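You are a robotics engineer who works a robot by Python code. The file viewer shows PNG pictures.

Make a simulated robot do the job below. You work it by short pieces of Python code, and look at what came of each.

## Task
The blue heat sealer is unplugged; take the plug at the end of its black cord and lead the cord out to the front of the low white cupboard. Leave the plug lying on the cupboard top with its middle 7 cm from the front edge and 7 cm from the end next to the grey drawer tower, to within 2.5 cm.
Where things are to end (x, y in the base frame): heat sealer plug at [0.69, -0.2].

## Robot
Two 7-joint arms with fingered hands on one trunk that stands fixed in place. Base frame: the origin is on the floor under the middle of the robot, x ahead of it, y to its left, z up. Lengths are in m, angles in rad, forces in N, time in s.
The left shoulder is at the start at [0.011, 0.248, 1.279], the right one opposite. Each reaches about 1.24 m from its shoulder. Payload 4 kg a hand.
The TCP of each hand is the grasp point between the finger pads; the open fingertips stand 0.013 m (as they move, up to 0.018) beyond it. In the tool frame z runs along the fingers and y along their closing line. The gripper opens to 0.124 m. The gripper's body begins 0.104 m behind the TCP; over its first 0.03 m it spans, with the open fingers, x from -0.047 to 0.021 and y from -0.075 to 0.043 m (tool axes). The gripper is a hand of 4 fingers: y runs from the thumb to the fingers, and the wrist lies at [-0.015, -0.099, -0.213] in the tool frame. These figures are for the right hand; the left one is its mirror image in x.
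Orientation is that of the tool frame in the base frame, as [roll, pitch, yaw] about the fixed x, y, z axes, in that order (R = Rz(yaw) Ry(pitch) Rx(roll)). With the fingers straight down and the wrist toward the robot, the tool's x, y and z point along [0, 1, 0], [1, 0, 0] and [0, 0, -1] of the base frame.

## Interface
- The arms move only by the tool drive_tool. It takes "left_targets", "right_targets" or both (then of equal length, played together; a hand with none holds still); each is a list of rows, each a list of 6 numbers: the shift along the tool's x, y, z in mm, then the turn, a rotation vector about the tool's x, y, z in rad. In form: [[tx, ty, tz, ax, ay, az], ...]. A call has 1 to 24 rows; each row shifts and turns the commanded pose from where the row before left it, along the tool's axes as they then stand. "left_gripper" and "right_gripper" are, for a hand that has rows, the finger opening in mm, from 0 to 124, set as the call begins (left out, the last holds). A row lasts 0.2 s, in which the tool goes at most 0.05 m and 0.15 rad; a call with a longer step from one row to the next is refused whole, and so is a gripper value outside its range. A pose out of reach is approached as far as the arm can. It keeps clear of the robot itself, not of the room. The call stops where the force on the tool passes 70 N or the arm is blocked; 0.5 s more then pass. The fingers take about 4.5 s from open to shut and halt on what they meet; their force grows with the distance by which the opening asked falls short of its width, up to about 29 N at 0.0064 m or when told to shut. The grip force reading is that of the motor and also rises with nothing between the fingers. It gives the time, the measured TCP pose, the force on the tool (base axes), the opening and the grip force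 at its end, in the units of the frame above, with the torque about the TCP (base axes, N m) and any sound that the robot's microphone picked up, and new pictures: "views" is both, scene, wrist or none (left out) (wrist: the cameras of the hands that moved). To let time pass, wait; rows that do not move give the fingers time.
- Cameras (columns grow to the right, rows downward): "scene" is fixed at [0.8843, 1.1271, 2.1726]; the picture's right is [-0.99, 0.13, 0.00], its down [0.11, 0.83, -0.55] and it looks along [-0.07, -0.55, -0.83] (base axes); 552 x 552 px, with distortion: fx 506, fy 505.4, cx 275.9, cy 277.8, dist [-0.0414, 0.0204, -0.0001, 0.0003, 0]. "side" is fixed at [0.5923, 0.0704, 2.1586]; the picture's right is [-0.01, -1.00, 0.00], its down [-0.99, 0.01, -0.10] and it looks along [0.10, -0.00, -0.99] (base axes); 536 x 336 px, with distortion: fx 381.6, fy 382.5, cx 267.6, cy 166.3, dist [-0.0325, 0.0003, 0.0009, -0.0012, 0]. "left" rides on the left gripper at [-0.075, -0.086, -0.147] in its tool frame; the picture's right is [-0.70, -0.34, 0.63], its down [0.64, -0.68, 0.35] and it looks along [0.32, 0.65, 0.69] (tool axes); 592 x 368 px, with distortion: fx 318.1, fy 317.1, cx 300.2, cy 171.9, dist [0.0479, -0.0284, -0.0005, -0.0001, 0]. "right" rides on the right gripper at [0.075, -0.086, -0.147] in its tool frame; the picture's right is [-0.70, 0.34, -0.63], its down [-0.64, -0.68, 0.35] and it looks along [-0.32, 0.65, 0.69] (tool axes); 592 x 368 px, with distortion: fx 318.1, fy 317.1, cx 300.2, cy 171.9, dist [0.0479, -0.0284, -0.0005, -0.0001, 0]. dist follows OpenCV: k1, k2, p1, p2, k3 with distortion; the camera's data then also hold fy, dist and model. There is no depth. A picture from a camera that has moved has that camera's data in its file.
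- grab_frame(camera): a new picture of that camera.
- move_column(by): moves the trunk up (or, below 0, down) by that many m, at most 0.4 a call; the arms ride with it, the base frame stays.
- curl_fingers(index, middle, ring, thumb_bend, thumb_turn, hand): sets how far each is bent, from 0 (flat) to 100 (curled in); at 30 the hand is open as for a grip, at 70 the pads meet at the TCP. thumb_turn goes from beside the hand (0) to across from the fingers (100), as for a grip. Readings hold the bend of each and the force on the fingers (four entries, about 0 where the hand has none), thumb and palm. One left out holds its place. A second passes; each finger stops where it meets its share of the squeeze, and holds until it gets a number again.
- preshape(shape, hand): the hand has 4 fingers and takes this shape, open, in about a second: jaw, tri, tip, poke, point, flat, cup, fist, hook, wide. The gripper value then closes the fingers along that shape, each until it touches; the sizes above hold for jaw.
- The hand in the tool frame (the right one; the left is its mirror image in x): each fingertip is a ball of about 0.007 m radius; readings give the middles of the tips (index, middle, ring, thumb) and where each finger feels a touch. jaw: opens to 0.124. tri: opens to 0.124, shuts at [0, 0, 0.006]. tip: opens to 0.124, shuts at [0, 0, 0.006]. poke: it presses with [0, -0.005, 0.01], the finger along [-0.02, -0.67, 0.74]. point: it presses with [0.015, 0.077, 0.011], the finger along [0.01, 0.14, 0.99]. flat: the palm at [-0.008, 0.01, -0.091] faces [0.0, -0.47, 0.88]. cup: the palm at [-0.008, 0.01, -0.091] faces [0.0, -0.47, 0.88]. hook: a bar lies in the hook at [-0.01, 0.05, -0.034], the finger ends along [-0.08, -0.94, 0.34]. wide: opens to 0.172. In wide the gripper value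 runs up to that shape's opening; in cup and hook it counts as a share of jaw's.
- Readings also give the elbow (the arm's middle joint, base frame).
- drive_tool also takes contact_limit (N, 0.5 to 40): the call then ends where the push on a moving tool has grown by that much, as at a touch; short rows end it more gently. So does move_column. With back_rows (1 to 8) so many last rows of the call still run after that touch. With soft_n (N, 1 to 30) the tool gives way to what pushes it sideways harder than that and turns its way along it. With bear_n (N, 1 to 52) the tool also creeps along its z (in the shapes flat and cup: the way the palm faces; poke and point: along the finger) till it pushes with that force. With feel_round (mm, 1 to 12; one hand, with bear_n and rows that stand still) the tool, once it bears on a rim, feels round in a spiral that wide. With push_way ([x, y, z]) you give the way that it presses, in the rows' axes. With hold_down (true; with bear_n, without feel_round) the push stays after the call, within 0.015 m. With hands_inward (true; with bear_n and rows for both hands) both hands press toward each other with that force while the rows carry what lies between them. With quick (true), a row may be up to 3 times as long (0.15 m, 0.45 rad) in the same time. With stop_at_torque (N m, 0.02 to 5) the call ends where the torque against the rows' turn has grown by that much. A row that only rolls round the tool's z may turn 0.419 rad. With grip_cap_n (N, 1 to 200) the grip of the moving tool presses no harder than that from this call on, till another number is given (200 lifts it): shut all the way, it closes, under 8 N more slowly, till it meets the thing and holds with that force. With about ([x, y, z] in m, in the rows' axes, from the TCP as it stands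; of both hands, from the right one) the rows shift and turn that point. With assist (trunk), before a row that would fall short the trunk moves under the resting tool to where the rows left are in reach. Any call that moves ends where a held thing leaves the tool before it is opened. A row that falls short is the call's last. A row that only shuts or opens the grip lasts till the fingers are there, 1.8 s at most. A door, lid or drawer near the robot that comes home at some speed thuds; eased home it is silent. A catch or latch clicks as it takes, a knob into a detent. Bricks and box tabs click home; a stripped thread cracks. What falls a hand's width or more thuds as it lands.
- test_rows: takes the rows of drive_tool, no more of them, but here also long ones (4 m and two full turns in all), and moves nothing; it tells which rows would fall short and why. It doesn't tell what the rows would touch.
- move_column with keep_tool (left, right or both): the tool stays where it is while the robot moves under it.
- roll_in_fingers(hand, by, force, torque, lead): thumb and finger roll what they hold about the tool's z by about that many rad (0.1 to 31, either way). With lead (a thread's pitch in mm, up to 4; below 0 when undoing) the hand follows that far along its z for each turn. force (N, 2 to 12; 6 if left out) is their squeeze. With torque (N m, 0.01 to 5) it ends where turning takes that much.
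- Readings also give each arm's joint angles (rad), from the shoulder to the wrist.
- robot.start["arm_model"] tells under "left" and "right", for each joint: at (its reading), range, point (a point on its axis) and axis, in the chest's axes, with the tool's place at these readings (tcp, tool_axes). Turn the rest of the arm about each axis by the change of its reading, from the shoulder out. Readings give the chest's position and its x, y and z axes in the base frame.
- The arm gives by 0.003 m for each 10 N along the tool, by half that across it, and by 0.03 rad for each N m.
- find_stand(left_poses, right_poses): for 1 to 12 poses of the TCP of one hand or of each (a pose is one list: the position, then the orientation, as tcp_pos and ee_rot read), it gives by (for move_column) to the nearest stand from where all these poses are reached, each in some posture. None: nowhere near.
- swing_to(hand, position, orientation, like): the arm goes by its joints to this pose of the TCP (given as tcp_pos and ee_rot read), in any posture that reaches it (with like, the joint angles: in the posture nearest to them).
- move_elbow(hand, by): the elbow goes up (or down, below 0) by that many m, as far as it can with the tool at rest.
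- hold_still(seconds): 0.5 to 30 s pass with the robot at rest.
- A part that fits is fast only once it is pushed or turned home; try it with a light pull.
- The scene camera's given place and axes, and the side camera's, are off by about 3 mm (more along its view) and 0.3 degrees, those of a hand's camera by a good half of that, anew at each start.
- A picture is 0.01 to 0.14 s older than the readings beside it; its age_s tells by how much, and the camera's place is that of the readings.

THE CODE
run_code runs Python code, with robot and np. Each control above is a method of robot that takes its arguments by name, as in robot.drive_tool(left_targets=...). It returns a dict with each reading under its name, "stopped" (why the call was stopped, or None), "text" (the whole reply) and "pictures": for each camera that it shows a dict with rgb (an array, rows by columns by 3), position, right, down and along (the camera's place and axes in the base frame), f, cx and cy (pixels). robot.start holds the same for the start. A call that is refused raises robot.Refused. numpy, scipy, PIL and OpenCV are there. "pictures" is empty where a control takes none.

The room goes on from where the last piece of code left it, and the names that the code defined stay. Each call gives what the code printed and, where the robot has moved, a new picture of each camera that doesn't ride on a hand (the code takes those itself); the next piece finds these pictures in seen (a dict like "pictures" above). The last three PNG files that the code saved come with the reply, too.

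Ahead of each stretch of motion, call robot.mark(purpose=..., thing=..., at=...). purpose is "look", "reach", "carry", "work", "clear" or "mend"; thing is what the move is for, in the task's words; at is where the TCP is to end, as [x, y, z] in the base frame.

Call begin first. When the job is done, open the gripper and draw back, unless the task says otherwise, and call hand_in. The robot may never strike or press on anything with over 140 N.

Request:
begin()

```text
The code runs in /workdir/runs/start0.
time_s: 0.0
left_tcp_pos: [0.8858, 0.2025, 1.0157]
left_ee_rot: [-3.14, -0.002, 1.571]
left_force: [-0.7, -0.1, 0.6]
left_ft_torque: [-0.03, 0.01, 0.03]
left_grip_width: 0.1239
left_grip_force: 0.1
left_shape: jaw
left_bend: [30.0, 30.0, 30.0, 30.0, 98.0]
left_finger forces: [0.1, 0.0, 0.1, 0.0, 0.1, 0.0]
left_fingertips: [[-0.0081, 0.0692, 0.0042], [0.0089, 0.069, 0.005], [0.0257, 0.0694, 0.0], [0.0001, -0.0696, 0.001]]
left_joint angles: [0.833, 0.23, -0.321, 1.532, 0.274, -1.63, 0.305]
left_elbow: [0.4106, 0.3546, 0.959]
right_tcp_pos: [0.6205, -0.5093, 1.012]
right_ee_rot: [-3.139, -0.001, 1.571]
right_force: [-0.3, -0.9, 0.5]
right_ft_torque: [-0.01, -0.01, -0.01]
right_grip_width: 0.1239
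right_grip_force: 0.1
right_shape: jaw
right_bend: [30.0, 30.0, 30.0, 30.0, 98.0]
right_finger forces: [0.0, 0.0, 0.0, 0.1, 0.0, 0.0]
right_fingertips: [[0.008, 0.0693, 0.005], [-0.0091, 0.0697, 0.0047], [-0.0262, 0.0698, -0.0011], [-0.0003, -0.0685, 0.0015]]
right_joint angles: [0.271, 0.883, 0.075, 2.066, 0.836, -1.569, 0.332]
right_elbow: [0.1298, -0.6517, 0.9717]
trunk travel left (down, up): [-0.433, 0.044]
chest position: [-0.023, -0.0028, 1.2772]
chest axes: [[1.0, 0.0, -0.0099], [0.0, 1.0, 0.0023], [0.0099, -0.0023, 0.9999]]
at 0 s; pictures: scene, side
```

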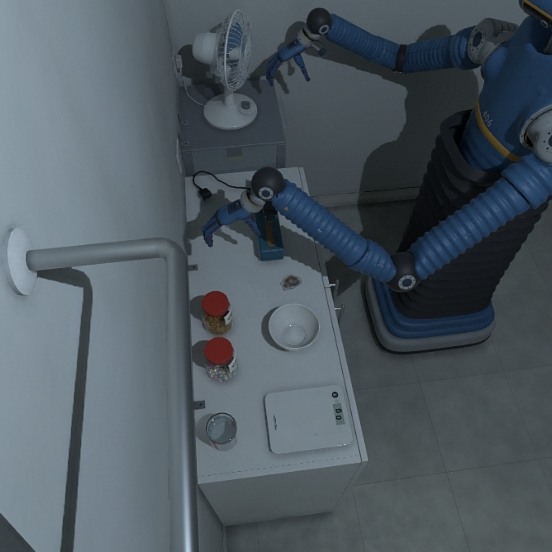

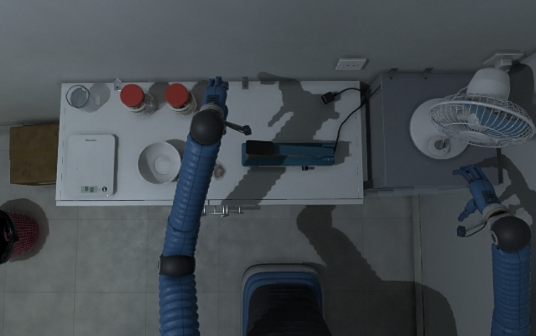

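```python
from PIL import Image
import cv2, json
S=robot.start
print(S.keys())
P=S['pictures']
for k,v in P.items():
    print(k,{a:b for a,b in v.items() if a!='rgb'})
def crop(p,box,s,name,gain=1.6):
    im=Image.fromarray(np.clip(p['rgb'].astype(float)*gain,0,255).astype(np.uint8)).crop(box)
    im=im.resize((im.width*s,im.height*s),Image.BICUBIC); im.save(name)
crop(P['side'],(230,50,400,220),6,'a.png')
crop(P['scene'],(170,130,330,290),6,'b.png')
print(S['arm_model'])
```

```text
dict_keys(['stopped', 'text', 'time_s', 'left_tcp_pos', 'left_ee_rot', 'left_force', 'left_ft_torque', 'left_grip_width', 'left_grip_force', 'left_shape', 'left_bend', 'left_finger forces', 'left_fingertips', 'left_joint angles', 'left_elbow', 'right_tcp_pos', 'right_ee_rot', 'right_force', 'right_ft_torque', 'right_grip_width', 'right_grip_force', 'right_shape', 'right_bend', 'right_finger forces', 'right_fingertips', 'right_joint angles', 'right_elbow', 'trunk travel left (down, up)', 'chest position', 'chest axes', 'pictures', 'arm_model'])
scene {'position': array([0.8843, 1.1271, 2.1726]), 'right': array([-0.9917,  0.1283,  0.    ]), 'down': array([ 0.107 ,  0.8273, -0.5515]), 'along': array([-0.0707, -0.547 , -0.8342]), 'f': 506.0, 'cx': 275.9, 'cy': 277.8, 'fy': 505.4, 'dist': array([-0.0414,  0.0204, -0.0001,  0.0003,  0.    ]), 'model': 'radial', 'age_s': 0.034}
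right {'position': array([ 0.5359, -0.4328,  1.1604]), 'right': array([ 0.338 , -0.6966,  0.6329]), 'down': array([-0.6816, -0.6449, -0.3458]), 'along': array([ 0.649 , -0.3145, -0.6928]), 'f': 318.1, 'cx': 300.2, 'cy': 171.9, 'fy': 317.1, 'dist': array([ 0.0479, -0.0284, -0.0005, -0.0001,  0.    ]), 'model': 'radial', 'age_s': 0.051}
left {'position': array([0.8011, 0.1267, 1.162 ]), 'right': array([-0.3379, -0.6953, -0.6343]), 'down': array([-0.6818,  0.6454, -0.3442]), 'along': array([ 0.6488,  0.3161, -0.6922]), 'f': 318.1, 'cx': 300.2, 'cy': 171.9, 'fy': 317.1, 'dist': array([ 0.0479, -0.0284, -0.0005, -0.0001,  0.    ]), 'model': 'radial', 'age_s': 0.021}
side {'position': array([0.5923, 0.0704, 2.1586]), 'right': array([-0.008, -1.   ,  0.   ]), 'down': array([-0.9946,  0.008 , -0.1033]), 'along': array([ 1.033e-01, -8.000e-04, -9.947e-01]), 'f': 381.6, 'cx': 267.6, 'cy': 166.3, 'fy': 382.5, 'dist': array([-0.0325,  0.0003,  0.0009, -0.0012,  0.    ]), 'model': 'radial', 'age_s': 0.03}
{'left': {'at': [0.83217, 0.22986, -0.32149, 1.53275, 0.27314, -1.63084, 0.30526], 'range': [[-1.15192, 2.96706], [-0.40143, 2.56563], [-2.56563, 2.56563], [0.03491, 2.51327], [-2.86234, 2.86234], [-2.00713, 2.00713], [-3.00197, 3.00197]], 'point': [[0.0345, 0.1658, 0.0016], [0.0345, 0.2511, 0.0014], [0.1473, 0.2864, -0.1004], [0.4356, 0.3575, -0.3141], [0.571, 0.3205, -0.2419], [0.8048, 0.2235, -0.0358], [0.8385, 0.2233, -0.0793]], 'axis': [[0.0, -1.0, 0.0023], [0.6701, 0.0017, 0.7423], [-0.7228, -0.2262, 0.653], [-0.0514, -0.9247, -0.3772], [-0.7162, 0.2974, -0.6314], [-0.2373, -0.9545, -0.1804], [-0.6121, 0.0027, 0.7907]], 'slides': [False, False, False, False, False, False, False], 'tcp': [0.9066, 0.2077, -0.2477], 'tool_axes': [[-0.0004, 1.0, -0.0037], [0.9999, 0.0004, 0.013],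 [0.013, -0.0037, -0.9999]]}, 'right': {'at': [0.26965, 0.88314, 0.0754, 2.06699, 0.83584, -1.56975, 0.33126], 'range': [[-1.15192, 2.96706], [-0.40143, 2.56563], [-2.56563, 2.56563], [0.03491, 2.51327], [-2.86234, 2.86234], [-2.00713, 2.00713], [-3.00197, 3.00197]], 'point': [[0.0345, -0.1597, 0.0024], [0.0345, -0.2451, 0.0026], [0.0613, -0.3658, -0.0924], [0.1583, -0.6493, -0.3023], [0.2953, -0.6248, -0.2276], [0.5396, -0.518, -0.0394], [0.5733, -0.5181, -0.0829]], 'axis': [[0.0, -1.0, 0.0023], [-0.9627, -0.0006, -0.2706], [0.1717, -0.7741, -0.6093], [-0.2809, -0.6313, 0.7229], [0.7486, 0.3272, 0.5767], [0.2571, -0.9449, 0.2024], [0.6119, -0.0029, -0.7909]], 'slides': [False, False, False, False, False, False, False], 'tcp': [0.6414, -0.5037, -0.2514], 'tool_axes': [[0.0002, 1.0, -0.0035], [0.9999, -0.0001, 0.0127], [0.0127, -0.0035, -0.9999]]}}
at 0 s; pictures: a.png, b.png
```

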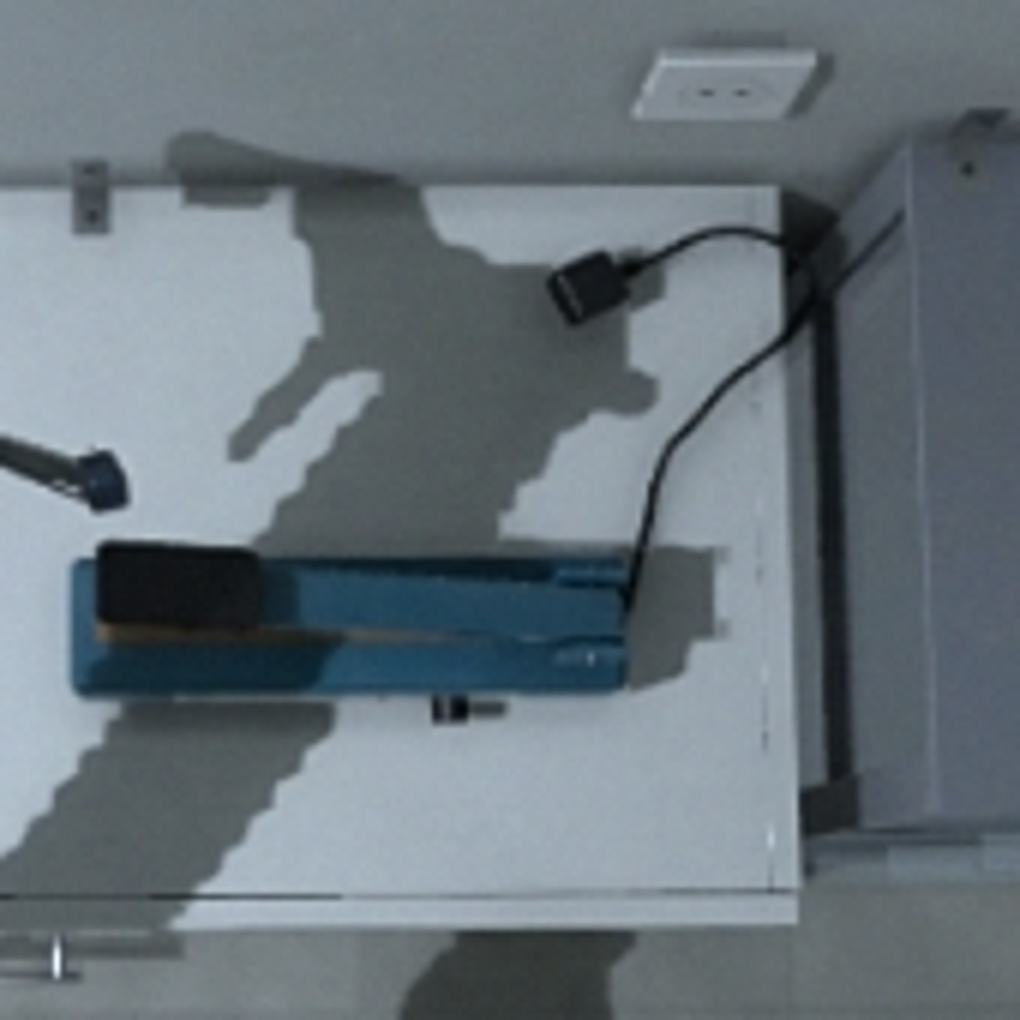

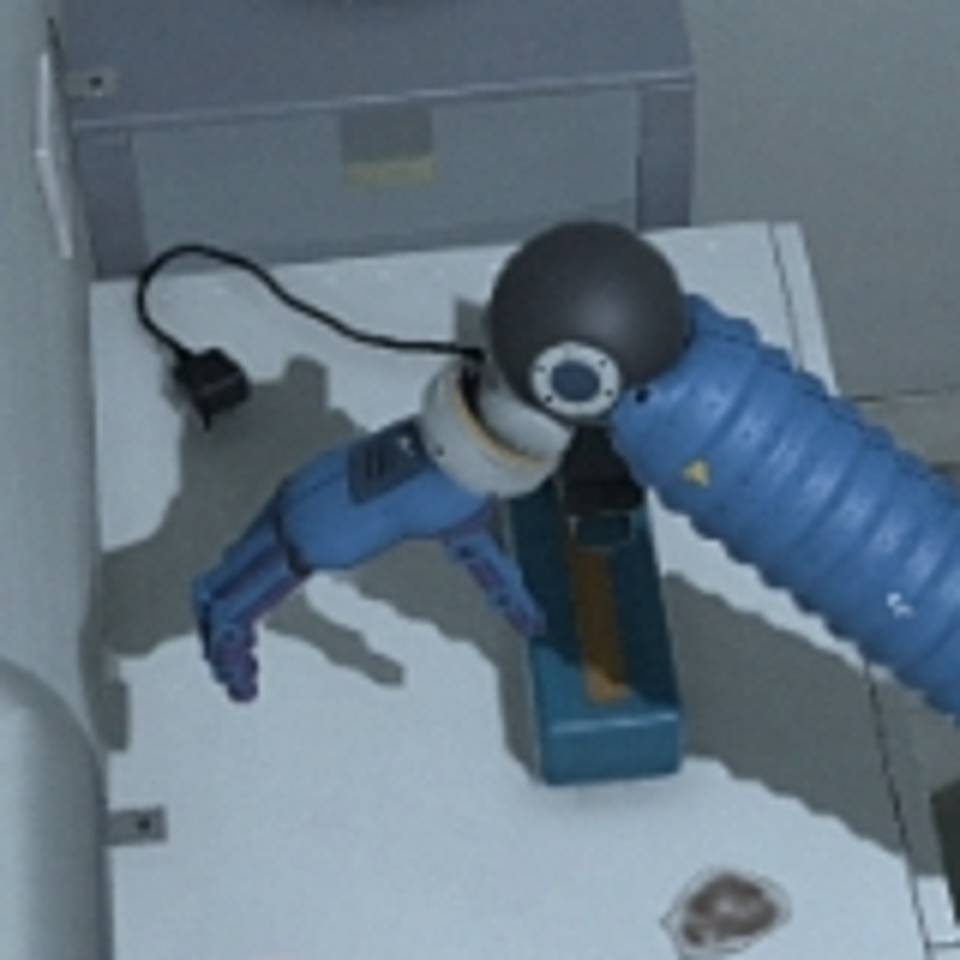

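```python
def ray(p,u,v):
    K=np.array([[p['f'],0,p['cx']],[0,p['fy'],p['cy']],[0,0,1]])
    x,y=cv2.undistortPoints(np.array([[[u,v]]],float),K,np.array(p['dist']))[0,0]
    d=x*p['right']+y*p['down']+p['along']; return np.array(p['position']),d/np.linalg.norm(d)
def tri(*obs):
    A=np.zeros((3,3));b=np.zeros(3);rs=[]
    for p,u,v in obs:
        o,d=ray(p,u,v);M=np.eye(3)-np.outer(d,d);A+=M;b+=M@o;rs.append((o,M))
    x=np.linalg.solve(A,b);return x.round(4),[round(float(np.linalg.norm(M@(x-o))),4) for o,M in rs]
def onz(p,u,v,z):
    o,d=ray(p,u,v);return (o+d*(z-o[2])/d[2]).round(4)
def proj(p,X):
    X=np.atleast_2d(X).astype(float)-p['position']
    C=np.stack([X@p['right'],X@p['down'],X@p['along']],1)
    K=np.array([[p['f'],0,p['cx']],[0,p['fy'],p['cy']],[0,0,1]])
    return cv2.projectPoints(C,np.zeros(3),np.zeros(3),K,np.array(p['dist']))[0][:,0]
sd=lambda x,y:(P['side'],230+(x+.5)/6-.5,50+(y+.5)/6-.5)
sc=lambda x,y:(P['scene'],170+(x+.5)/6-.5,130+(y+.5)/6-.5)
print('front corner',tri(sd(797,922),sc(800,222)))
print('front corner inner',tri(sd(797,890),sc(772,224)))
print('back corner',tri(sd(779,186),sc(92,283)))
print('plug',tri(sd(590,287),sc(212,382)))
print('plug neck',tri(sd(640,264),sc(180,352)))
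print('tower top front',tri(sd(940,815),sc(692,75)))
print('tower top back',tri(sd(910,145),sc(72,125)))
print('sealer',tri(sd(75,695),sc(680,715)))
print('outlet',tri(sd(665,55),sc(40,150)))
Image.fromarray(np.clip(P['left']['rgb']*1.5,0,255).astype(np.uint8)).resize((1184,736)).save('l.png')
Image.fromarray(np.clip(P['right']['rgb']*1.5,0,255).astype(np.uint8)).resize((1184,736)).save('r.png')
crop(P['side'],(330,30,536,260),5,'a.png')
```

```text
front corner (array([ 0.5995, -0.2675,  0.7971]), [0.0004, 0.0004])
front corner inner (array([ 0.618 , -0.2679,  0.7973]), [0.0, 0.0])
back corner (array([ 1.0489, -0.2725,  0.7965]), [0.0003, 0.0003])
plug (array([ 0.9764, -0.1488,  0.8277]), [0.0, 0.0])
plug neck (array([ 0.9935, -0.1807,  0.8219]), [0.0014, 0.0014])
tower top front (array([ 0.6596, -0.3341,  0.8666]), [0.0015, 0.0015])
tower top back (array([ 1.0477, -0.3306,  0.8744]), [0.0008, 0.0008])
sealer (array([0.7335, 0.1562, 0.8572]), [0.0024, 0.0024])
outlet (array([ 1.0488, -0.1619,  1.009 ]), [0.0006, 0.0006])
at 0 s; pictures: l.png, r.png, a.png
```

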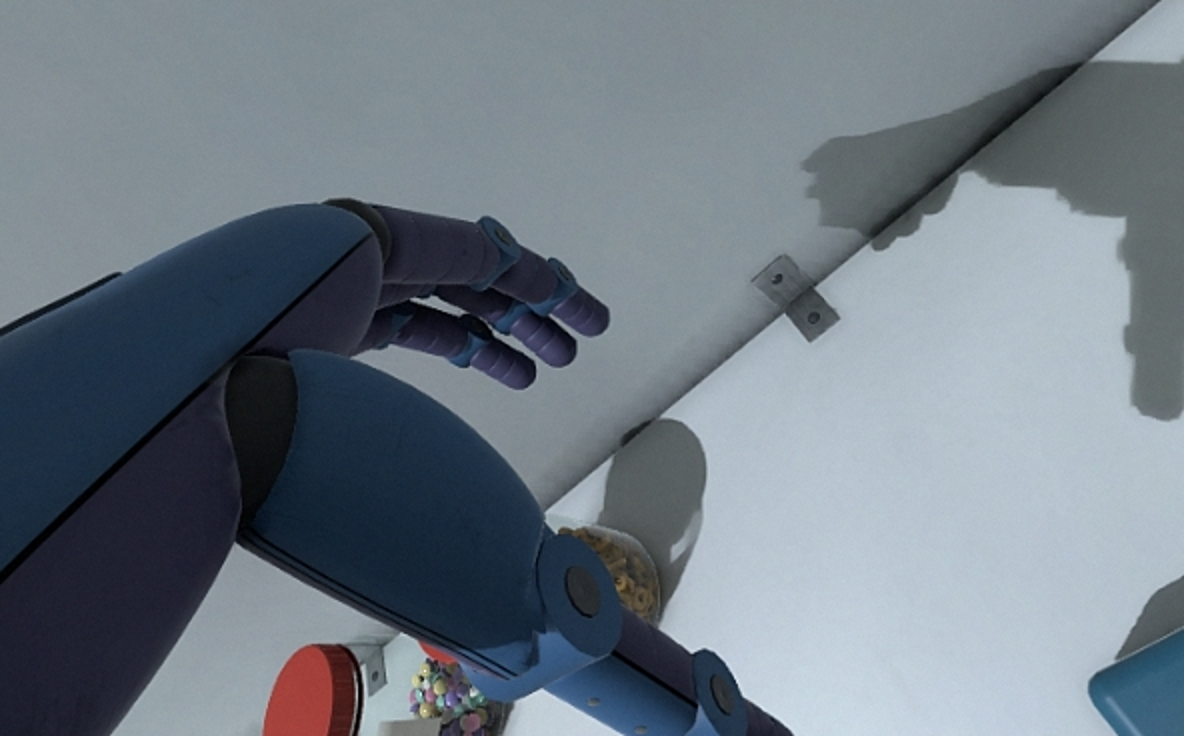

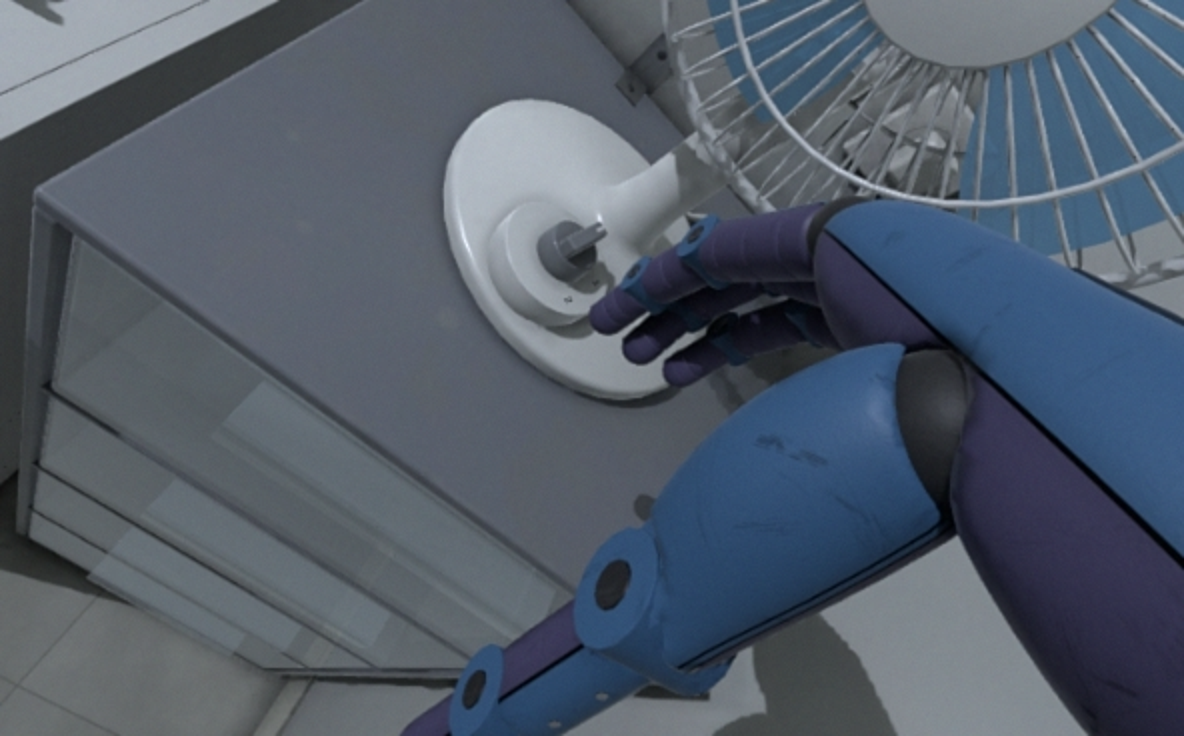

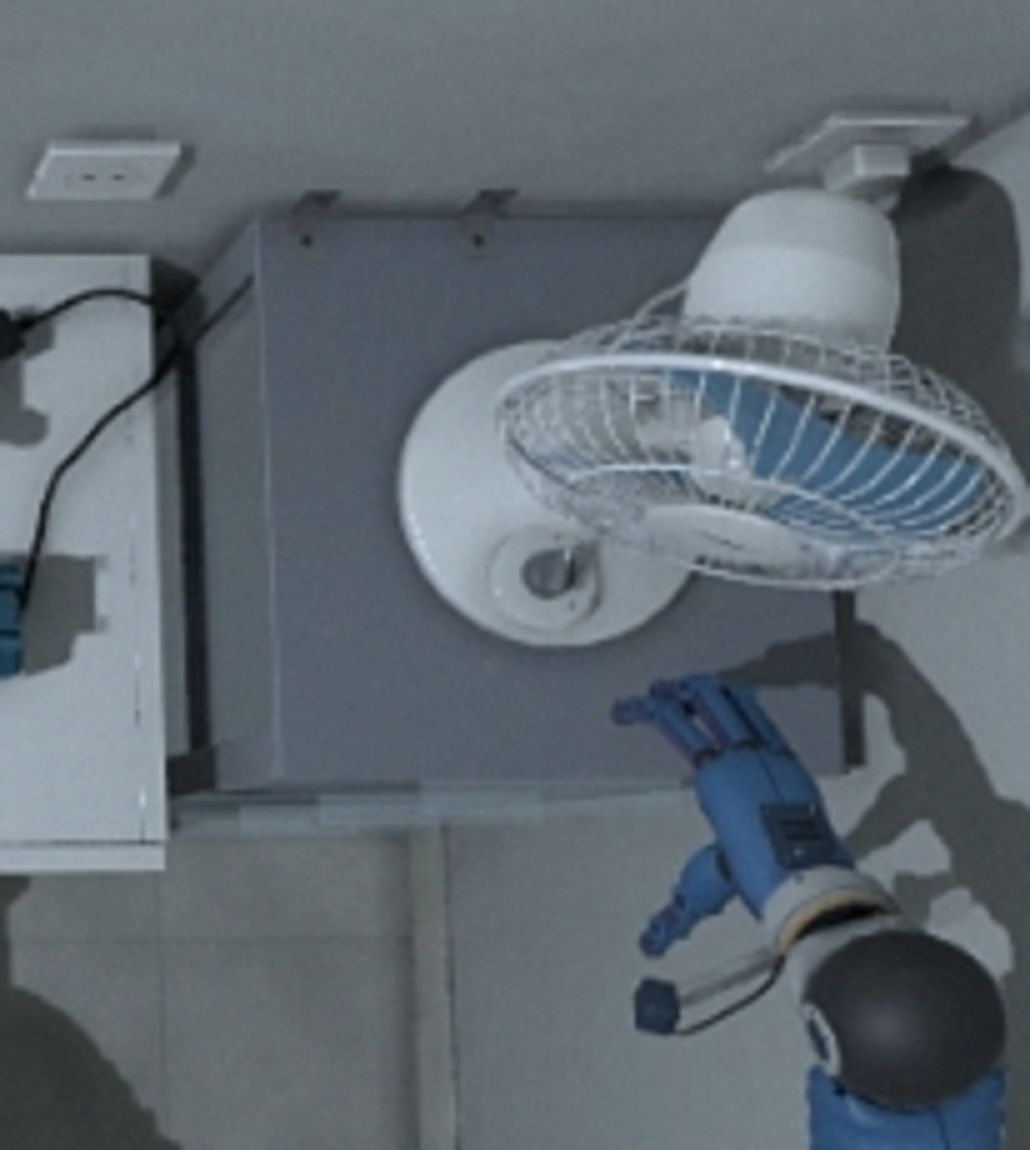

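```python
def avg(cam,n=8):
    ims=[]
    for i in range(n):
        r=robot.grab_frame(camera=cam); p=r['pictures'][cam]; ims.append(p['rgb'].astype(float))
    p=dict(p);p['rgb']=np.mean(ims,0);return p
A={c:avg(c,4) for c in ['side','scene']}
def gcrop(p,box,s,name,g=0.55):
    im=Image.fromarray((255*(np.clip(p['rgb']/200.,0,1))**g).astype(np.uint8)).crop(box)
    im=im.resize((im.width*s,im.height*s),Image.LANCZOS); im.save(name)
gcrop(A['side'],(310,78,350,118),22,'a.png')
gcrop(A['scene'],(185,172,225,212),22,'b.png')
print(robot.grab_frame(camera='side')['text'][:200])
```

```text
taken
at 0 s; pictures: a.png, b.png
```

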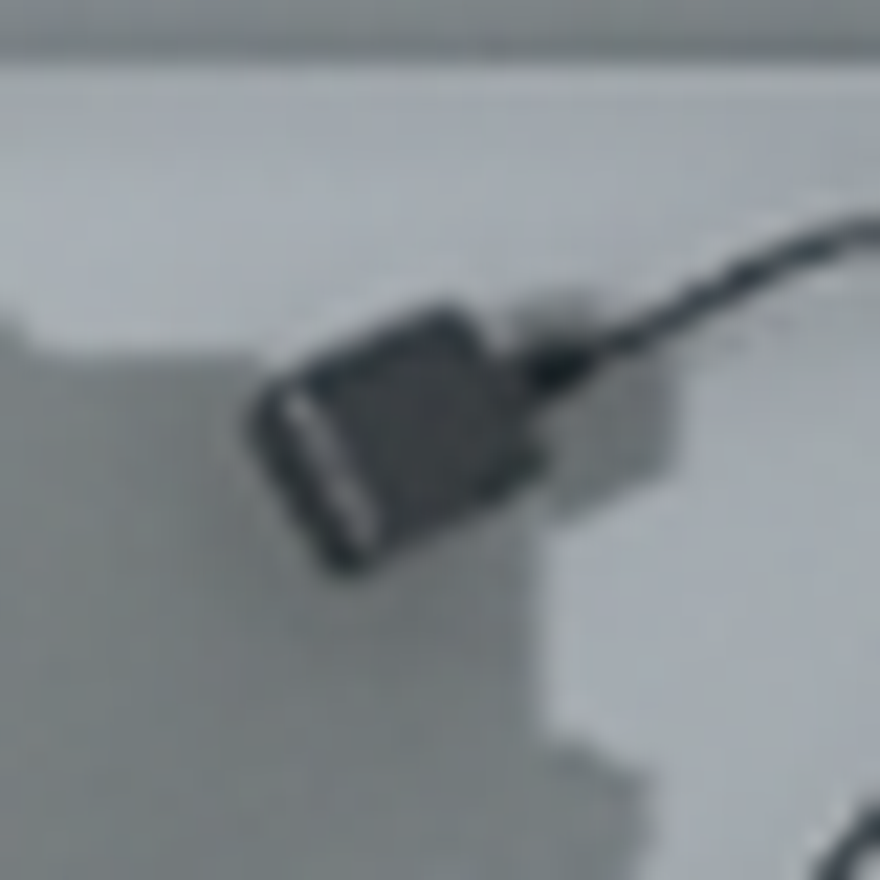

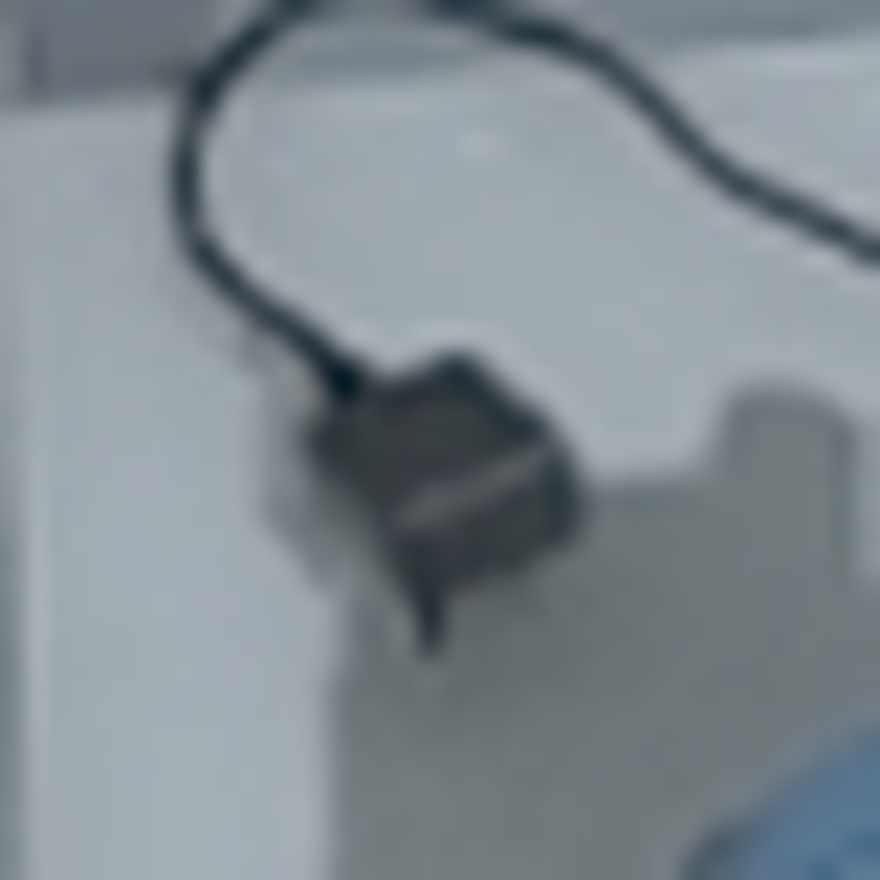

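```python
sd2=lambda x,y:(P['side'],310+(x+.5)/22-.5,78+(y+.5)/22-.5)
sc2=lambda x,y:(P['scene'],185+(x+.5)/22-.5,172+(y+.5)/22-.5)
for a,b in [((285,385),(390,525)),((380,555),(555,445)),((452,297),(305,435)),((550,468),(458,350)),((560,372),(345,380))]:
    print(tri(sd2(*a),sc2(*b)))
print('pin tip',onz(*sc2(430,655),0.797))
print('low corner',tri(sd2(345,578),sc2(580,530)),tri(sd2(245,420),sc2(420,600)))
# cord
cs=[(640,264),(680,243),(725,231),(770,238),(805,265),(810,300),(785,340),(730,380),(700,412),(668,450),(650,510),(637,570),(628,605)]
cc=np.array([(180,352),(155,332),(141,305),(148,272),(175,251),(200,248),(250,266),(285,297),(340,328),(390,345),(440,347),(480,352)],float)
t=np.linspace(0,len(cc)-1,300);cci=np.stack([np.interp(t,range(len(cc)),cc[:,i]) for i in (0,1)],1)
for c in cs:
    rs=[tri(sd(*c),sc(*q)) for q in cci]
    rs=[r for r in rs if 0.77<r[0][2]<0.87]
    rs.sort(key=lambda r:r[1][0]); print(c,rs[0] if rs else None, onz(*sd(*c),0.81))
print('sealer end',onz(*sd(627,692),0.85),onz(*sd(627,560),0.85),onz(*sd(627,692),0.797),'knob',onz(*sd(450,720),0.83))
print('handle',tri(sd(100,545),sc(565,520)),onz(*sd(100,545),0.95),onz(*sd(260,625),0.95))
```

```text
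(array([ 0.9838, -0.1284,  0.8386]), [0.0018, 0.0018])
(array([ 0.9562, -0.1433,  0.8376]), [0.0021, 0.0021])
(array([ 0.9986, -0.1564,  0.8328]), [0.0003, 0.0003])
(array([ 0.9716, -0.1722,  0.8319]), [0.0016, 0.0016])
(array([ 0.9906, -0.176 ,  0.8233]), [0.0021, 0.0021])
pin tip [ 0.9835 -0.1388  0.797 ]
low corner (array([ 0.9554, -0.1396,  0.8219]), [0.0007, 0.0007]) (array([ 0.9812, -0.1235,  0.8261]), [0.0013, 0.0013])
(640, 264) (array([ 0.9935, -0.1807,  0.8219]), [0.0014, 0.0014]) [ 0.9956 -0.1825  0.81  ]
(680, 243) (array([ 1.0079, -0.2068,  0.8122]), [0.0, 0.0]) [ 1.0086 -0.2073  0.81  ]
(725, 231) (array([ 1.0171, -0.2358,  0.8062]), [0.0, 0.0]) [ 1.0159 -0.2349  0.81  ]
(770, 238) (array([ 1.0185, -0.2679,  0.787 ]), [0.0, 0.0]) [ 1.0115 -0.2622  0.81  ]
(805, 265) (array([ 0.9959, -0.2841,  0.8056]), [0.0, 0.0]) [ 0.9945 -0.283   0.81  ]
(810, 300) (array([ 0.9755, -0.2878,  0.8001]), [0.0, 0.0]) [ 0.9728 -0.2852  0.81  ]
(785, 340) (array([ 0.9508, -0.2716,  0.8001]), [0.0001, 0.0001]) [ 0.9481 -0.2691  0.81  ]
(730, 380) (array([ 0.926 , -0.237 ,  0.8008]), [0.0002, 0.0002]) [ 0.9236 -0.2348  0.81  ]
(700, 412) (array([ 0.9062, -0.2181,  0.8005]), [0.0001, 0.0001]) [ 0.9041 -0.2161  0.81  ]
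(668, 450) (array([ 0.8825, -0.1974,  0.8036]), [0.0001, 0.0001]) [ 0.881  -0.1961  0.81  ]
(650, 510) (array([ 0.8462, -0.1857,  0.802 ]), [0.0001, 0.0001]) [ 0.8446 -0.1842  0.81  ]
(637, 570) (array([ 0.8118, -0.1777,  0.8001]), [0.0018, 0.0018]) [ 0.8084 -0.1753  0.81  ]
(628, 605) (array([ 0.8014, -0.1749,  0.7984]), [0.0126, 0.0126]) [ 0.7874 -0.1694  0.81  ]
sealer end [ 0.7312 -0.1604  0.85  ] [ 0.8079 -0.1624  0.85  ] [ 0.7368 -0.1697  0.797 ] knob [ 0.7177 -0.06    0.83  ]
handle (array([0.7927, 0.1343, 1.0026]), [0.0002, 0.0002]) [0.8016 0.1372 0.95  ] [0.7579 0.0521 0.95  ]
at 0 s; pictures: none, as the robot has not moved
```

```python
from scipy.spatial.transform import Rotation as Rot, Slerp
print('bracket screw',tri(sd(93,215),sc(145,825)),'bracket top',tri(sd(91,160),sc(100,800)))
lp=lambda x,y:(P['left'],(x+.5)/2-.5,(y+.5)/2-.5)
rp=lambda x,y:(P['right'],(x+.5)/2-.5,(y+.5)/2-.5)
print('screw table',tri(sd(93,215),lp(814,318)),'screw wall',tri(sd(91,170),lp(777,278)))
sd3=lambda x,y:(P['side'],330+(x+.5)/5-.5,30+(y+.5)/5-.5)
print('fan knob',tri(sd3(560,572),rp(575,245)),'tower corner',tri(sd3(281,780),rp(37,192)))
print('fan hub',tri(sd3(735,540),(P['scene'],247,50)),'rim left',tri(sd3(497,410),(P['scene'],226,62)))
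def Rtool(yaw,tilt):
    R0=np.array([[0,1,0],[1,0,0],[0,0,-1.]]).T
    return Rot.from_euler('z',yaw,degrees=True)*Rot.from_euler('y',-tilt,degrees=True)*Rot.from_matrix(R0)
print(Rtool(29,10).as_matrix().round(3))
def pose(r): return np.array(r['right_tcp_pos']),Rot.from_euler('xyz',r['right_ee_rot'])
def rows_from(p,R,poses):
    rows=[]
    for q,Q in poses:
        rows.append([float(v) for v in list(R.inv().apply(q-p)*1000)+list((R.inv()*Q).as_rotvec())]);p,R=q,Q
    return rows
def bez(pts,R0,R1,n):
    from math import comb
    pts=np.array(pts,float);m=len(pts)-1
    T=np.linspace(0,1,400);C=sum(comb(m,i)*((1-T)**(m-i)*T**i)[:,None]*pts[i] for i in range(m+1))
    L=np.r_[0,np.cumsum(np.linalg.norm(np.diff(C,axis=0),axis=1))];L/=L[-1]
    sl=Slerp([0,1],Rot.concatenate([R0,R1]));out=[]
    for k in range(1,n+1):
        u=k/n;s=min(1,0.3*u+0.7*(3*u*u-2*u**3))
        out.append((np.array([np.interp(s,L,C[:,i]) for i in range(3)]),sl(s)))
    return out
p0,R0=pose(S)
Rg=Rtool(28,9)
pre=np.array([0.965,-0.156,0.895])
path=bez([p0,[0.66,-0.27,1.015],[0.88,-0.19,0.99],pre],R0,Rg,18)
rows=rows_from(p0,R0,path)
print(np.array([q for q,_ in path]).round(3),np.linalg.norm(np.array(rows)[:,:3],axis=1).max())
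ext=path+[(np.array([0.977,-0.15,0.83]),Rg),(np.array([0.96,-0.16,0.86]),Rg),(np.array([0.85,-0.22,0.86]),Rtool(55,9)),(np.array([0.75,-0.23,0.86]),Rtool(70,9)),(np.array([0.69,-0.2,0.83]),Rtool(78,9))]
print(robot.test_rows(right_targets=rows_from(p0,R0,ext))['text'])
```

```text
bracket screw (array([1.0317, 0.1495, 0.7991]), [0.0001, 0.0001]) bracket top (array([1.0542, 0.1494, 0.8282]), [0.0022, 0.0022])
screw table (array([1.0324, 0.15  , 0.7975]), [0.0004, 0.0004]) screw wall (array([1.0481, 0.1489, 0.8343]), [0.0004, 0.0004])
fan knob (array([ 0.7874, -0.4975,  0.9364]), [0.0022, 0.0022]) tower corner (array([ 0.6576, -0.3272,  0.8841]), [0.0011, 0.0011])
fan hub (array([ 0.7732, -0.4981,  1.1515]), [0.0027, 0.0027]) rim left (array([ 0.8431, -0.3532,  1.2011]), [0.0129, 0.0129])
[[-0.485  0.861  0.152]
 [ 0.875  0.477  0.084]
 [ 0.     0.174 -0.985]]
[[ 0.623 -0.497  1.012]
 [ 0.627 -0.479  1.012]
 [ 0.633 -0.455  1.012]
 [ 0.643 -0.428  1.012]
 [ 0.656 -0.398  1.011]
 [ 0.673 -0.367  1.009]
 [ 0.695 -0.335  1.006]
 [ 0.721 -0.305  1.002]
 [ 0.75  -0.277  0.996]
 [ 0.781 -0.252  0.989]
 [ 0.813 -0.23   0.98 ]
 [ 0.844 -0.211  0.969]
 [ 0.874 -0.195  0.957]
 [ 0.902 -0.182  0.943]
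 [ 0.925 -0.172  0.929]
 [ 0.943 -0.165  0.916]
 [ 0.957 -0.159  0.904]
 [ 0.965 -0.156  0.895]] 40.68492699986793
every row is in reach
right fingertips at the last pose, as now bent (base frame): [[0.695, -0.129, 0.838], [0.712, -0.133, 0.838], [0.728, -0.136, 0.843], [0.675, -0.265, 0.82]]
at 0 s; pictures: scene, side
```

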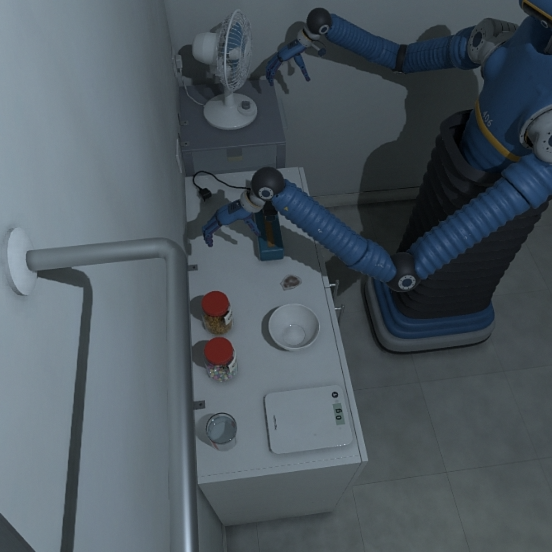

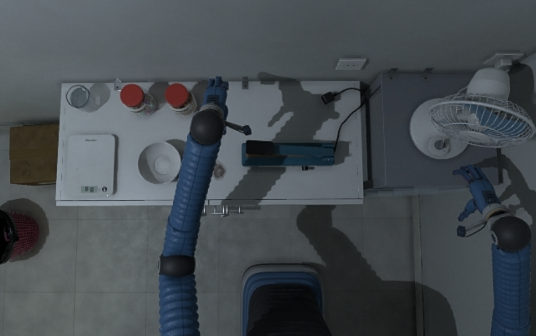

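```python
from scipy.optimize import least_squares
obs=[sd3(*q) for q in [(497,412),(530,381),(600,364),(750,364),(900,406),(1000,467)]]+[rp(*q) for q in [(668,20),(675,70),(700,130),(740,190)]]
def circ(x,n=720):
    c=x[:3];r=x[3];nrm=np.array([np.cos(x[4])*np.cos(x[5]),np.sin(x[4])*np.cos(x[5]),np.sin(x[5])])
    a=np.cross(nrm,[0,0,1]);a/=np.linalg.norm(a);b=np.cross(nrm,a);t=np.linspace(0,2*np.pi,n)
    return c+r*(np.cos(t)[:,None]*a+np.sin(t)[:,None]*b)
def res(x):
    C=circ(x,3000);o=[]
    for ob in obs:
        q,d=ray(*ob);V=C-q;o.append(np.linalg.norm(V-np.outer(V@d,d),axis=1).min())
    return o+[0.003*x[5]]
f=least_squares(res,[0.82,-0.51,1.16,0.14,-0.2,0],diff_step=1e-3);print(f.x,np.round(f.fun,4));fan=f.x
im=np.clip(P['scene']['rgb']*1.5,0,255).astype(np.uint8)[0:170,160:330];im=cv2.resize(im,None,fx=6,fy=6,interpolation=cv2.INTER_CUBIC)
for u,v in proj(P['scene'],circ(fan,60)): cv2.circle(im,(int((u-160+.5)*6),int((v+.5)*6)),2,(255,0,0),-1)
Image.fromarray(im).save('a.png')
```

```text
[ 0.81602448 -0.50683703  1.14218142  0.12722798 -0.3360085  -0.0253069 ] [ 0.0005  0.0005  0.0006  0.0014  0.0006  0.0006  0.0005  0.0007  0.0003
  0.0001 -0.0001]
at 0 s; pictures: a.png
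```

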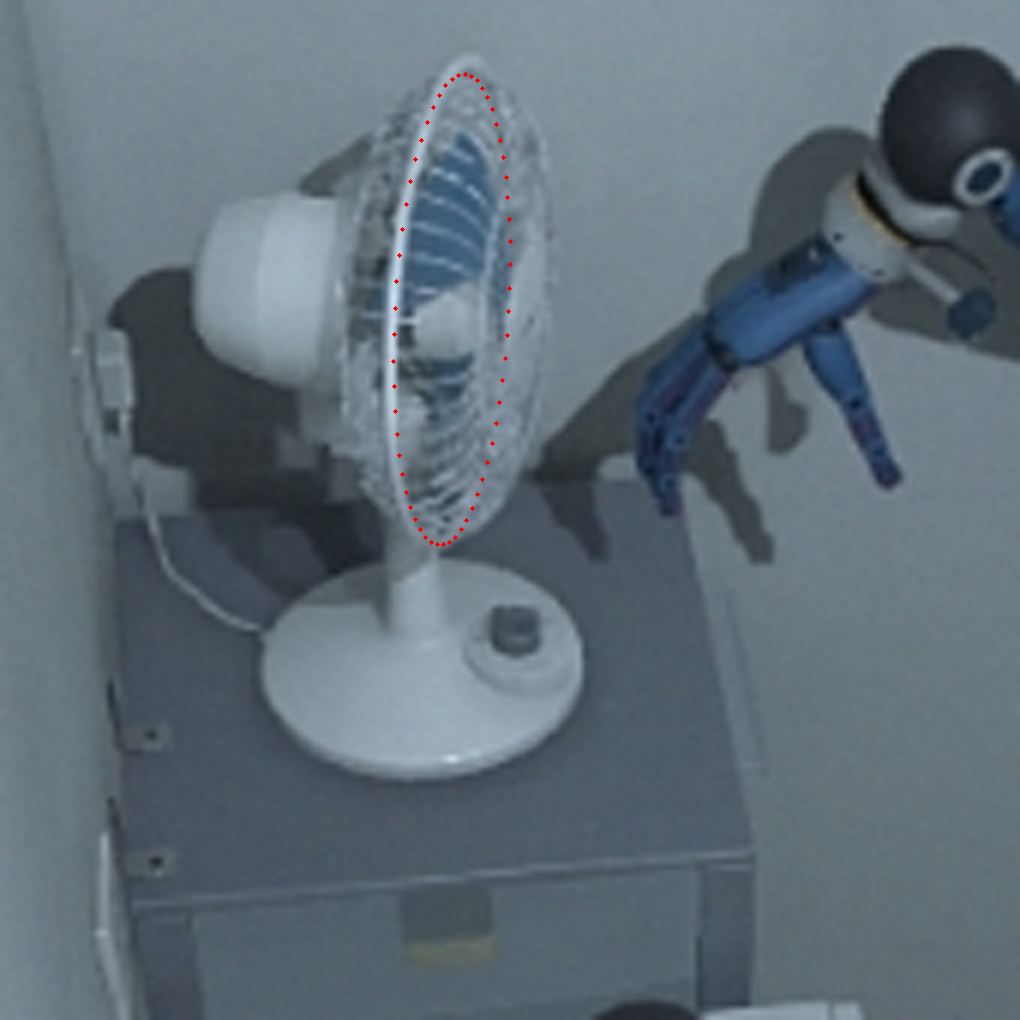

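```python
def show(r):
    print('stopped',r['stopped'])
    for k in r:
        if k.startswith('right_') or k in('time_s',) or 'sound' in k: print(k,np.round(r[k],4).tolist() if not isinstance(r[k],str) else r[k])
robot.mark(purpose='reach',thing='heat sealer plug',at=[0.977,-0.15,0.83])
r=robot.preshape(shape='tri',hand='right');print(r['right_fingertips'],r['right_bend'])
ring=np.array(r['right_fingertips'][2])
if ring[1]>0.05: pre=np.array([0.945,-0.165,0.905])
path=bez([p0,[0.66,-0.27,1.015],[0.88,-0.19,0.99],pre],R0,Rg,18)
r=robot.drive_tool(right_targets=rows_from(p0,R0,path),right_gripper=54,views='wrist');show(r)
cp,cR=path[-1]
W1=r['pictures']['right']
gcrop(W1,(0,0,592,368),2,'w.png',0.7)
```

```text
[[0.0086, 0.0692, 0.005], [-0.0091, 0.0697, 0.0047], [-0.0239, -0.0108, -0.0651], [-0.0003, -0.0685, 0.0015]] [30.0, 30.0, 94.0, 30.0, 98.0]
stopped None
time_s 5.6
right_tcp_pos [0.9639, -0.1548, 0.8967]
right_ee_rot [2.985, 0.003, 2.061]
right_force [0.6, 0.1, 0.6]
right_ft_torque [-0.04, -0.01, 0.0]
right_grip_width 0.0549
right_grip_force 0.0
right_shape tri
right_bend [53.0, 53.0, 95.0, 52.0, 100.0]
right_finger forces [0.0, 0.0, 0.1, 0.0, 0.1, 0.0]
right_fingertips [[0.0092, 0.0342, 0.0049], [-0.0094, 0.0335, 0.0054], [-0.0235, -0.0111, -0.0668], [0.0, -0.0352, 0.0079]]
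right_joint angles [0.859, 0.302, -0.525, 1.243, 0.693, -1.094, -0.112]
right_elbow [0.4126, -0.3836, 0.9724]
at 6 s; pictures: scene, side, w.png
```

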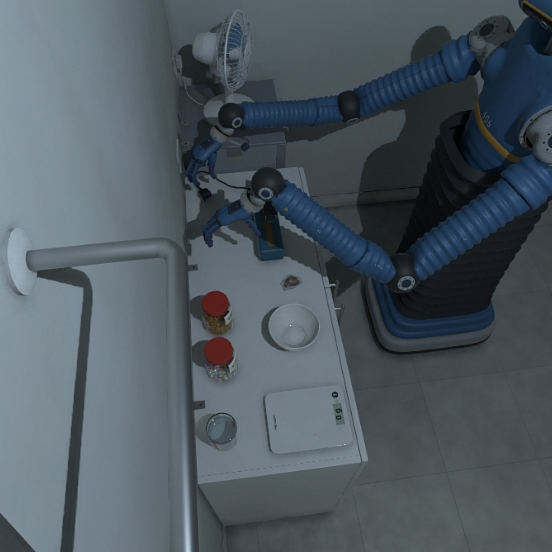

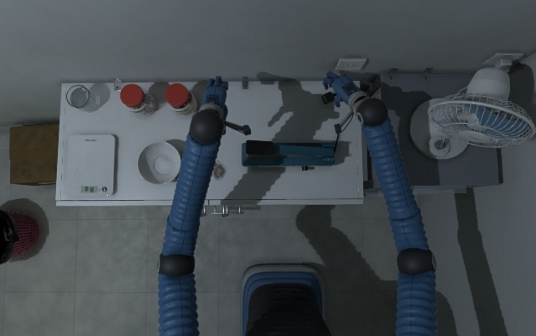

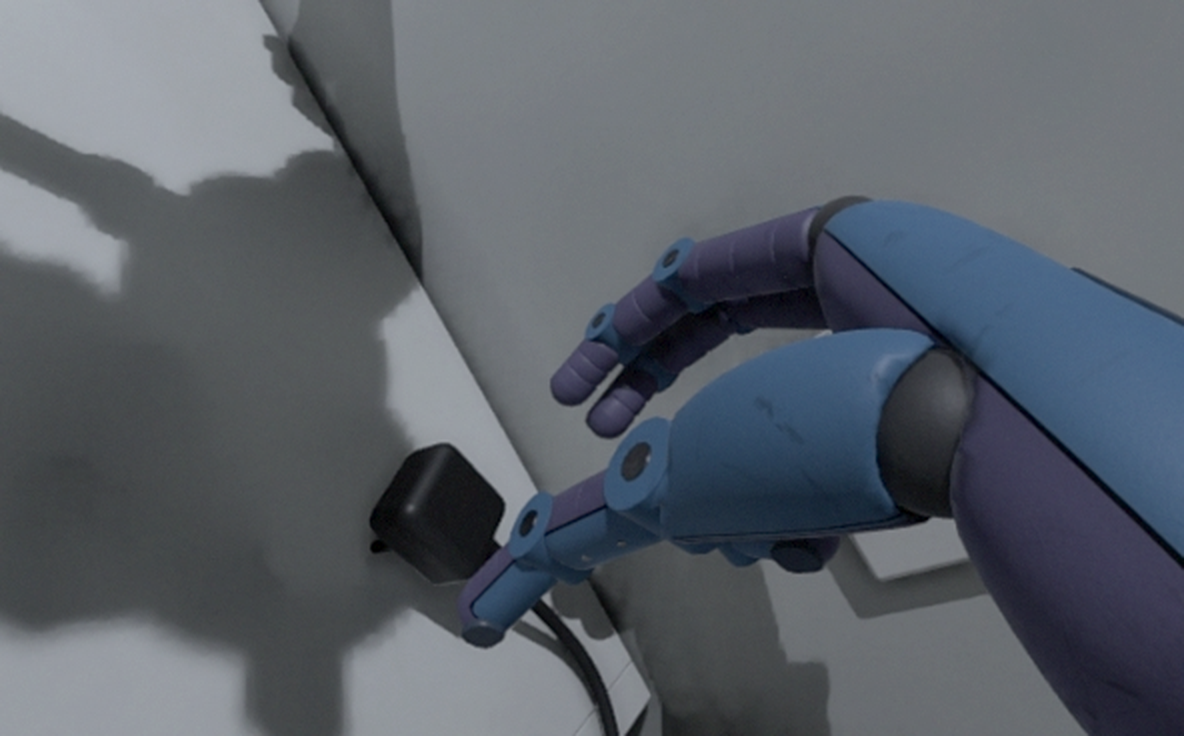

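```python
W1=avg('right',4)
gcrop(W1,(165,205,285,325),8,'w.png',0.45)
w=lambda x,y:(W1,(x+.5)/2-.5,(y+.5)/2-.5)
print(tri(w(441,443),sd2(285,385),sc2(390,525)))
print(tri(w(409,510),sd2(380,555),sc2(555,445)))
print(tri(w(504,503),sd2(452,297),sc2(305,435)))
print('pin',onz(*w(374,550),0.797),'corner',tri(w(651,693),sd(779,186),sc(92,283)))
```

```text
(array([ 0.9828, -0.1262,  0.8399]), [0.003, 0.0018, 0.003])
(array([ 0.9557, -0.1406,  0.8411]), [0.0018, 0.0029, 0.0023])
(array([ 0.9983, -0.1557,  0.8332]), [0.0009, 0.0006, 0.0006])
pin [ 0.9642 -0.1451  0.797 ] corner (array([ 1.0488, -0.2706,  0.7977]), [0.0019, 0.0016, 0.0006])
at 6 s; pictures: w.png
```

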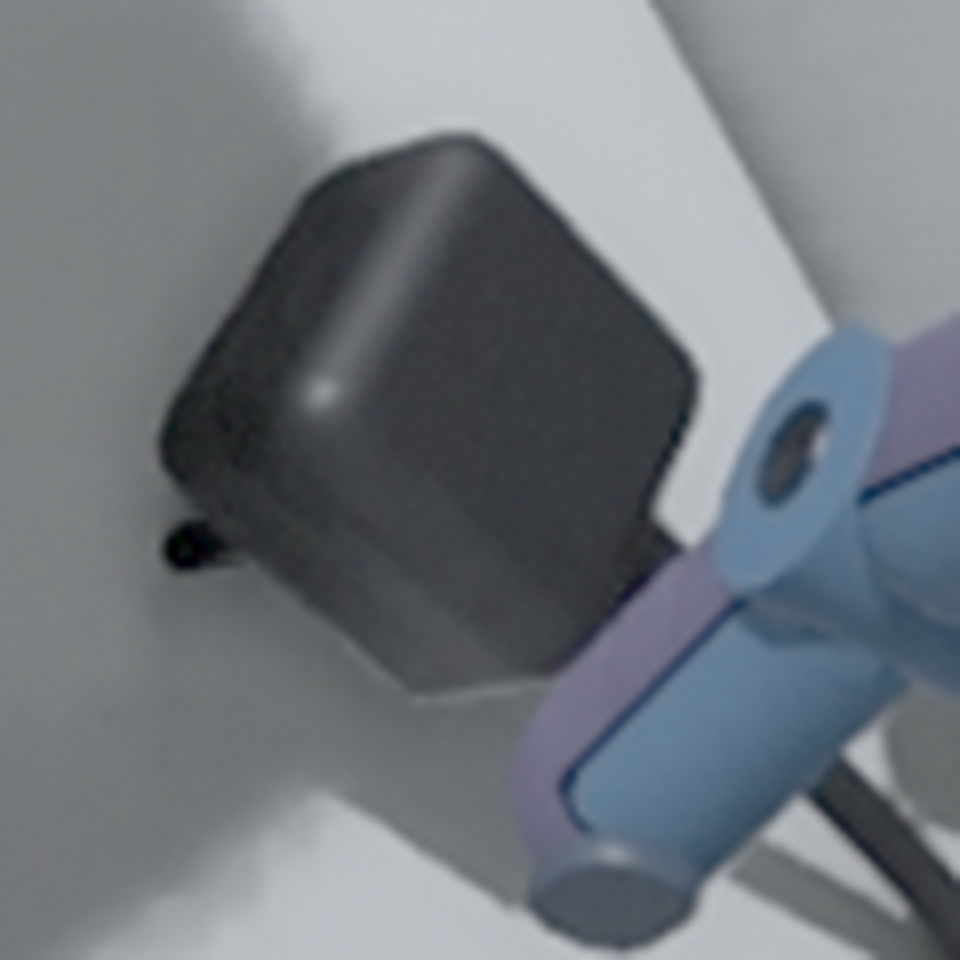

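```python
w8=lambda x,y:(W1,165+(x+.5)/8-.5,205+(y+.5)/8-.5)
sil=[w8(*q) for q in [(458,131),(390,148),(325,178),(250,280),(200,360),(160,440),(180,490),(270,570),(350,640),(415,700),(500,685),(670,465),(699,385),(640,305),(560,215),(500,155)]]
sil+=[sd2(*q) for q in [(243,420),(290,510),(345,580),(450,530),(548,470),(450,297),(350,340)]]
sil+=[sc2(*q) for q in [(305,437),(457,350),(520,395),(580,490),(578,535),(500,578),(385,555)]]
def sdf(X,x):
    R=Rot.from_euler('zyx',[0,0,0])
    R=Rot.from_euler('xyz',x[3:6]);q=np.abs(R.inv().apply(X-x[:3]))-(x[6:9]/2-0.003)
    return np.linalg.norm(np.maximum(q,0),axis=1)+np.minimum(q.max(1),0)-0.003
def res2(x,sil):
    o=[]
    for ob in sil:
        q,d=ray(*ob);t=(x[:3]-q)@d+np.linspace(-.04,.04,400)
        o.append(sdf(q+t[:,None]*d,x).min()*(1 if ob[0]['f']<330 else 0.4))
    return o
f=least_squares(res2,[0.976,-0.148,0.825,0.17,0,0.5,0.032,0.036,0.022],args=(sil,),x_scale=[.01]*3+[.3]*3+[.01]*3)
print(f.x.round(4),np.degrees(f.x[3:6]),np.abs(f.fun).max());box=f.x
```

```text
[ 0.9745 -0.1457  0.8291  0.2491  0.0592  0.4949  0.033   0.0378  0.0219] [14.27147711  3.3895327  28.35372546] 0.001041073904639213
at 6 s; pictures: none, as the robot has not moved
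```

```python
pm,Rm=pose(r)
G=np.array([0.9742,-0.147,0.8325]);Rg2=Rtool(28.3,6)
tgt=cp+(G-pm)*1.0
robot.mark(purpose='reach',thing='heat sealer plug',at=G.tolist())
path=bez([cp,tgt+[-0.001,0,0.035],tgt],cR,Rg2,7)
r=robot.drive_tool(right_targets=rows_from(cp,cR,path),views='wrist');cp,cR=path[-1];show(r)
gcrop(r['pictures']['right'],(0,0,592,368),2,'w0.png',0.7)
if r['stopped'] is None and np.linalg.norm(r['right_force'])<3 and max(r['right_finger forces'])<1:
    r=robot.drive_tool(right_targets=[[0]*6],right_gripper=20,grip_cap_n=10,views='wrist');show(r)
    W2=r['pictures']['right'];gcrop(W2,(0,0,592,368),2,'w.png',0.7)
```

```text
stopped None
time_s 7.5
right_tcp_pos [0.974, -0.1469, 0.8351]
right_ee_rot [3.033, 0.003, 2.066]
right_force [-0.7, -0.6, 1.6]
right_ft_torque [-0.02, 0.0, -0.01]
right_grip_width 0.0549
right_grip_force 0.1
right_shape tri
right_bend [53.0, 53.0, 95.0, 52.0, 100.0]
right_finger forces [0.0, 0.0, 0.0, 0.0, 1.3, 0.0]
right_fingertips [[0.0092, 0.0342, 0.0049], [-0.0094, 0.0335, 0.0054], [-0.0235, -0.0111, -0.0668], [0.0, -0.0352, 0.0079]]
Traceback (most recent call last):
  File "code10", line 7, in <module>
    r=robot.drive_tool(right_targets=rows_from(cp,cR,path),views='wrist');cp,cR=path[-1];show(r)
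                                                                                         ~~~~^^^
  File "code7", line 5, in show
    if k.startswith('right_') or k in('time_s',) or 'sound' in k: print(k,np.round(r[k],4).tolist() if not isinstance(r[k],str) else r[k])
                                                                          ~~~~~~~~^^^^^^^^
ValueError: setting an array element with a sequence. The requested array has an inhomogeneous shape after 1 dimensions. The detected shape was (4,) + inhomogeneous part.
at 7 s; pictures: scene, side
```

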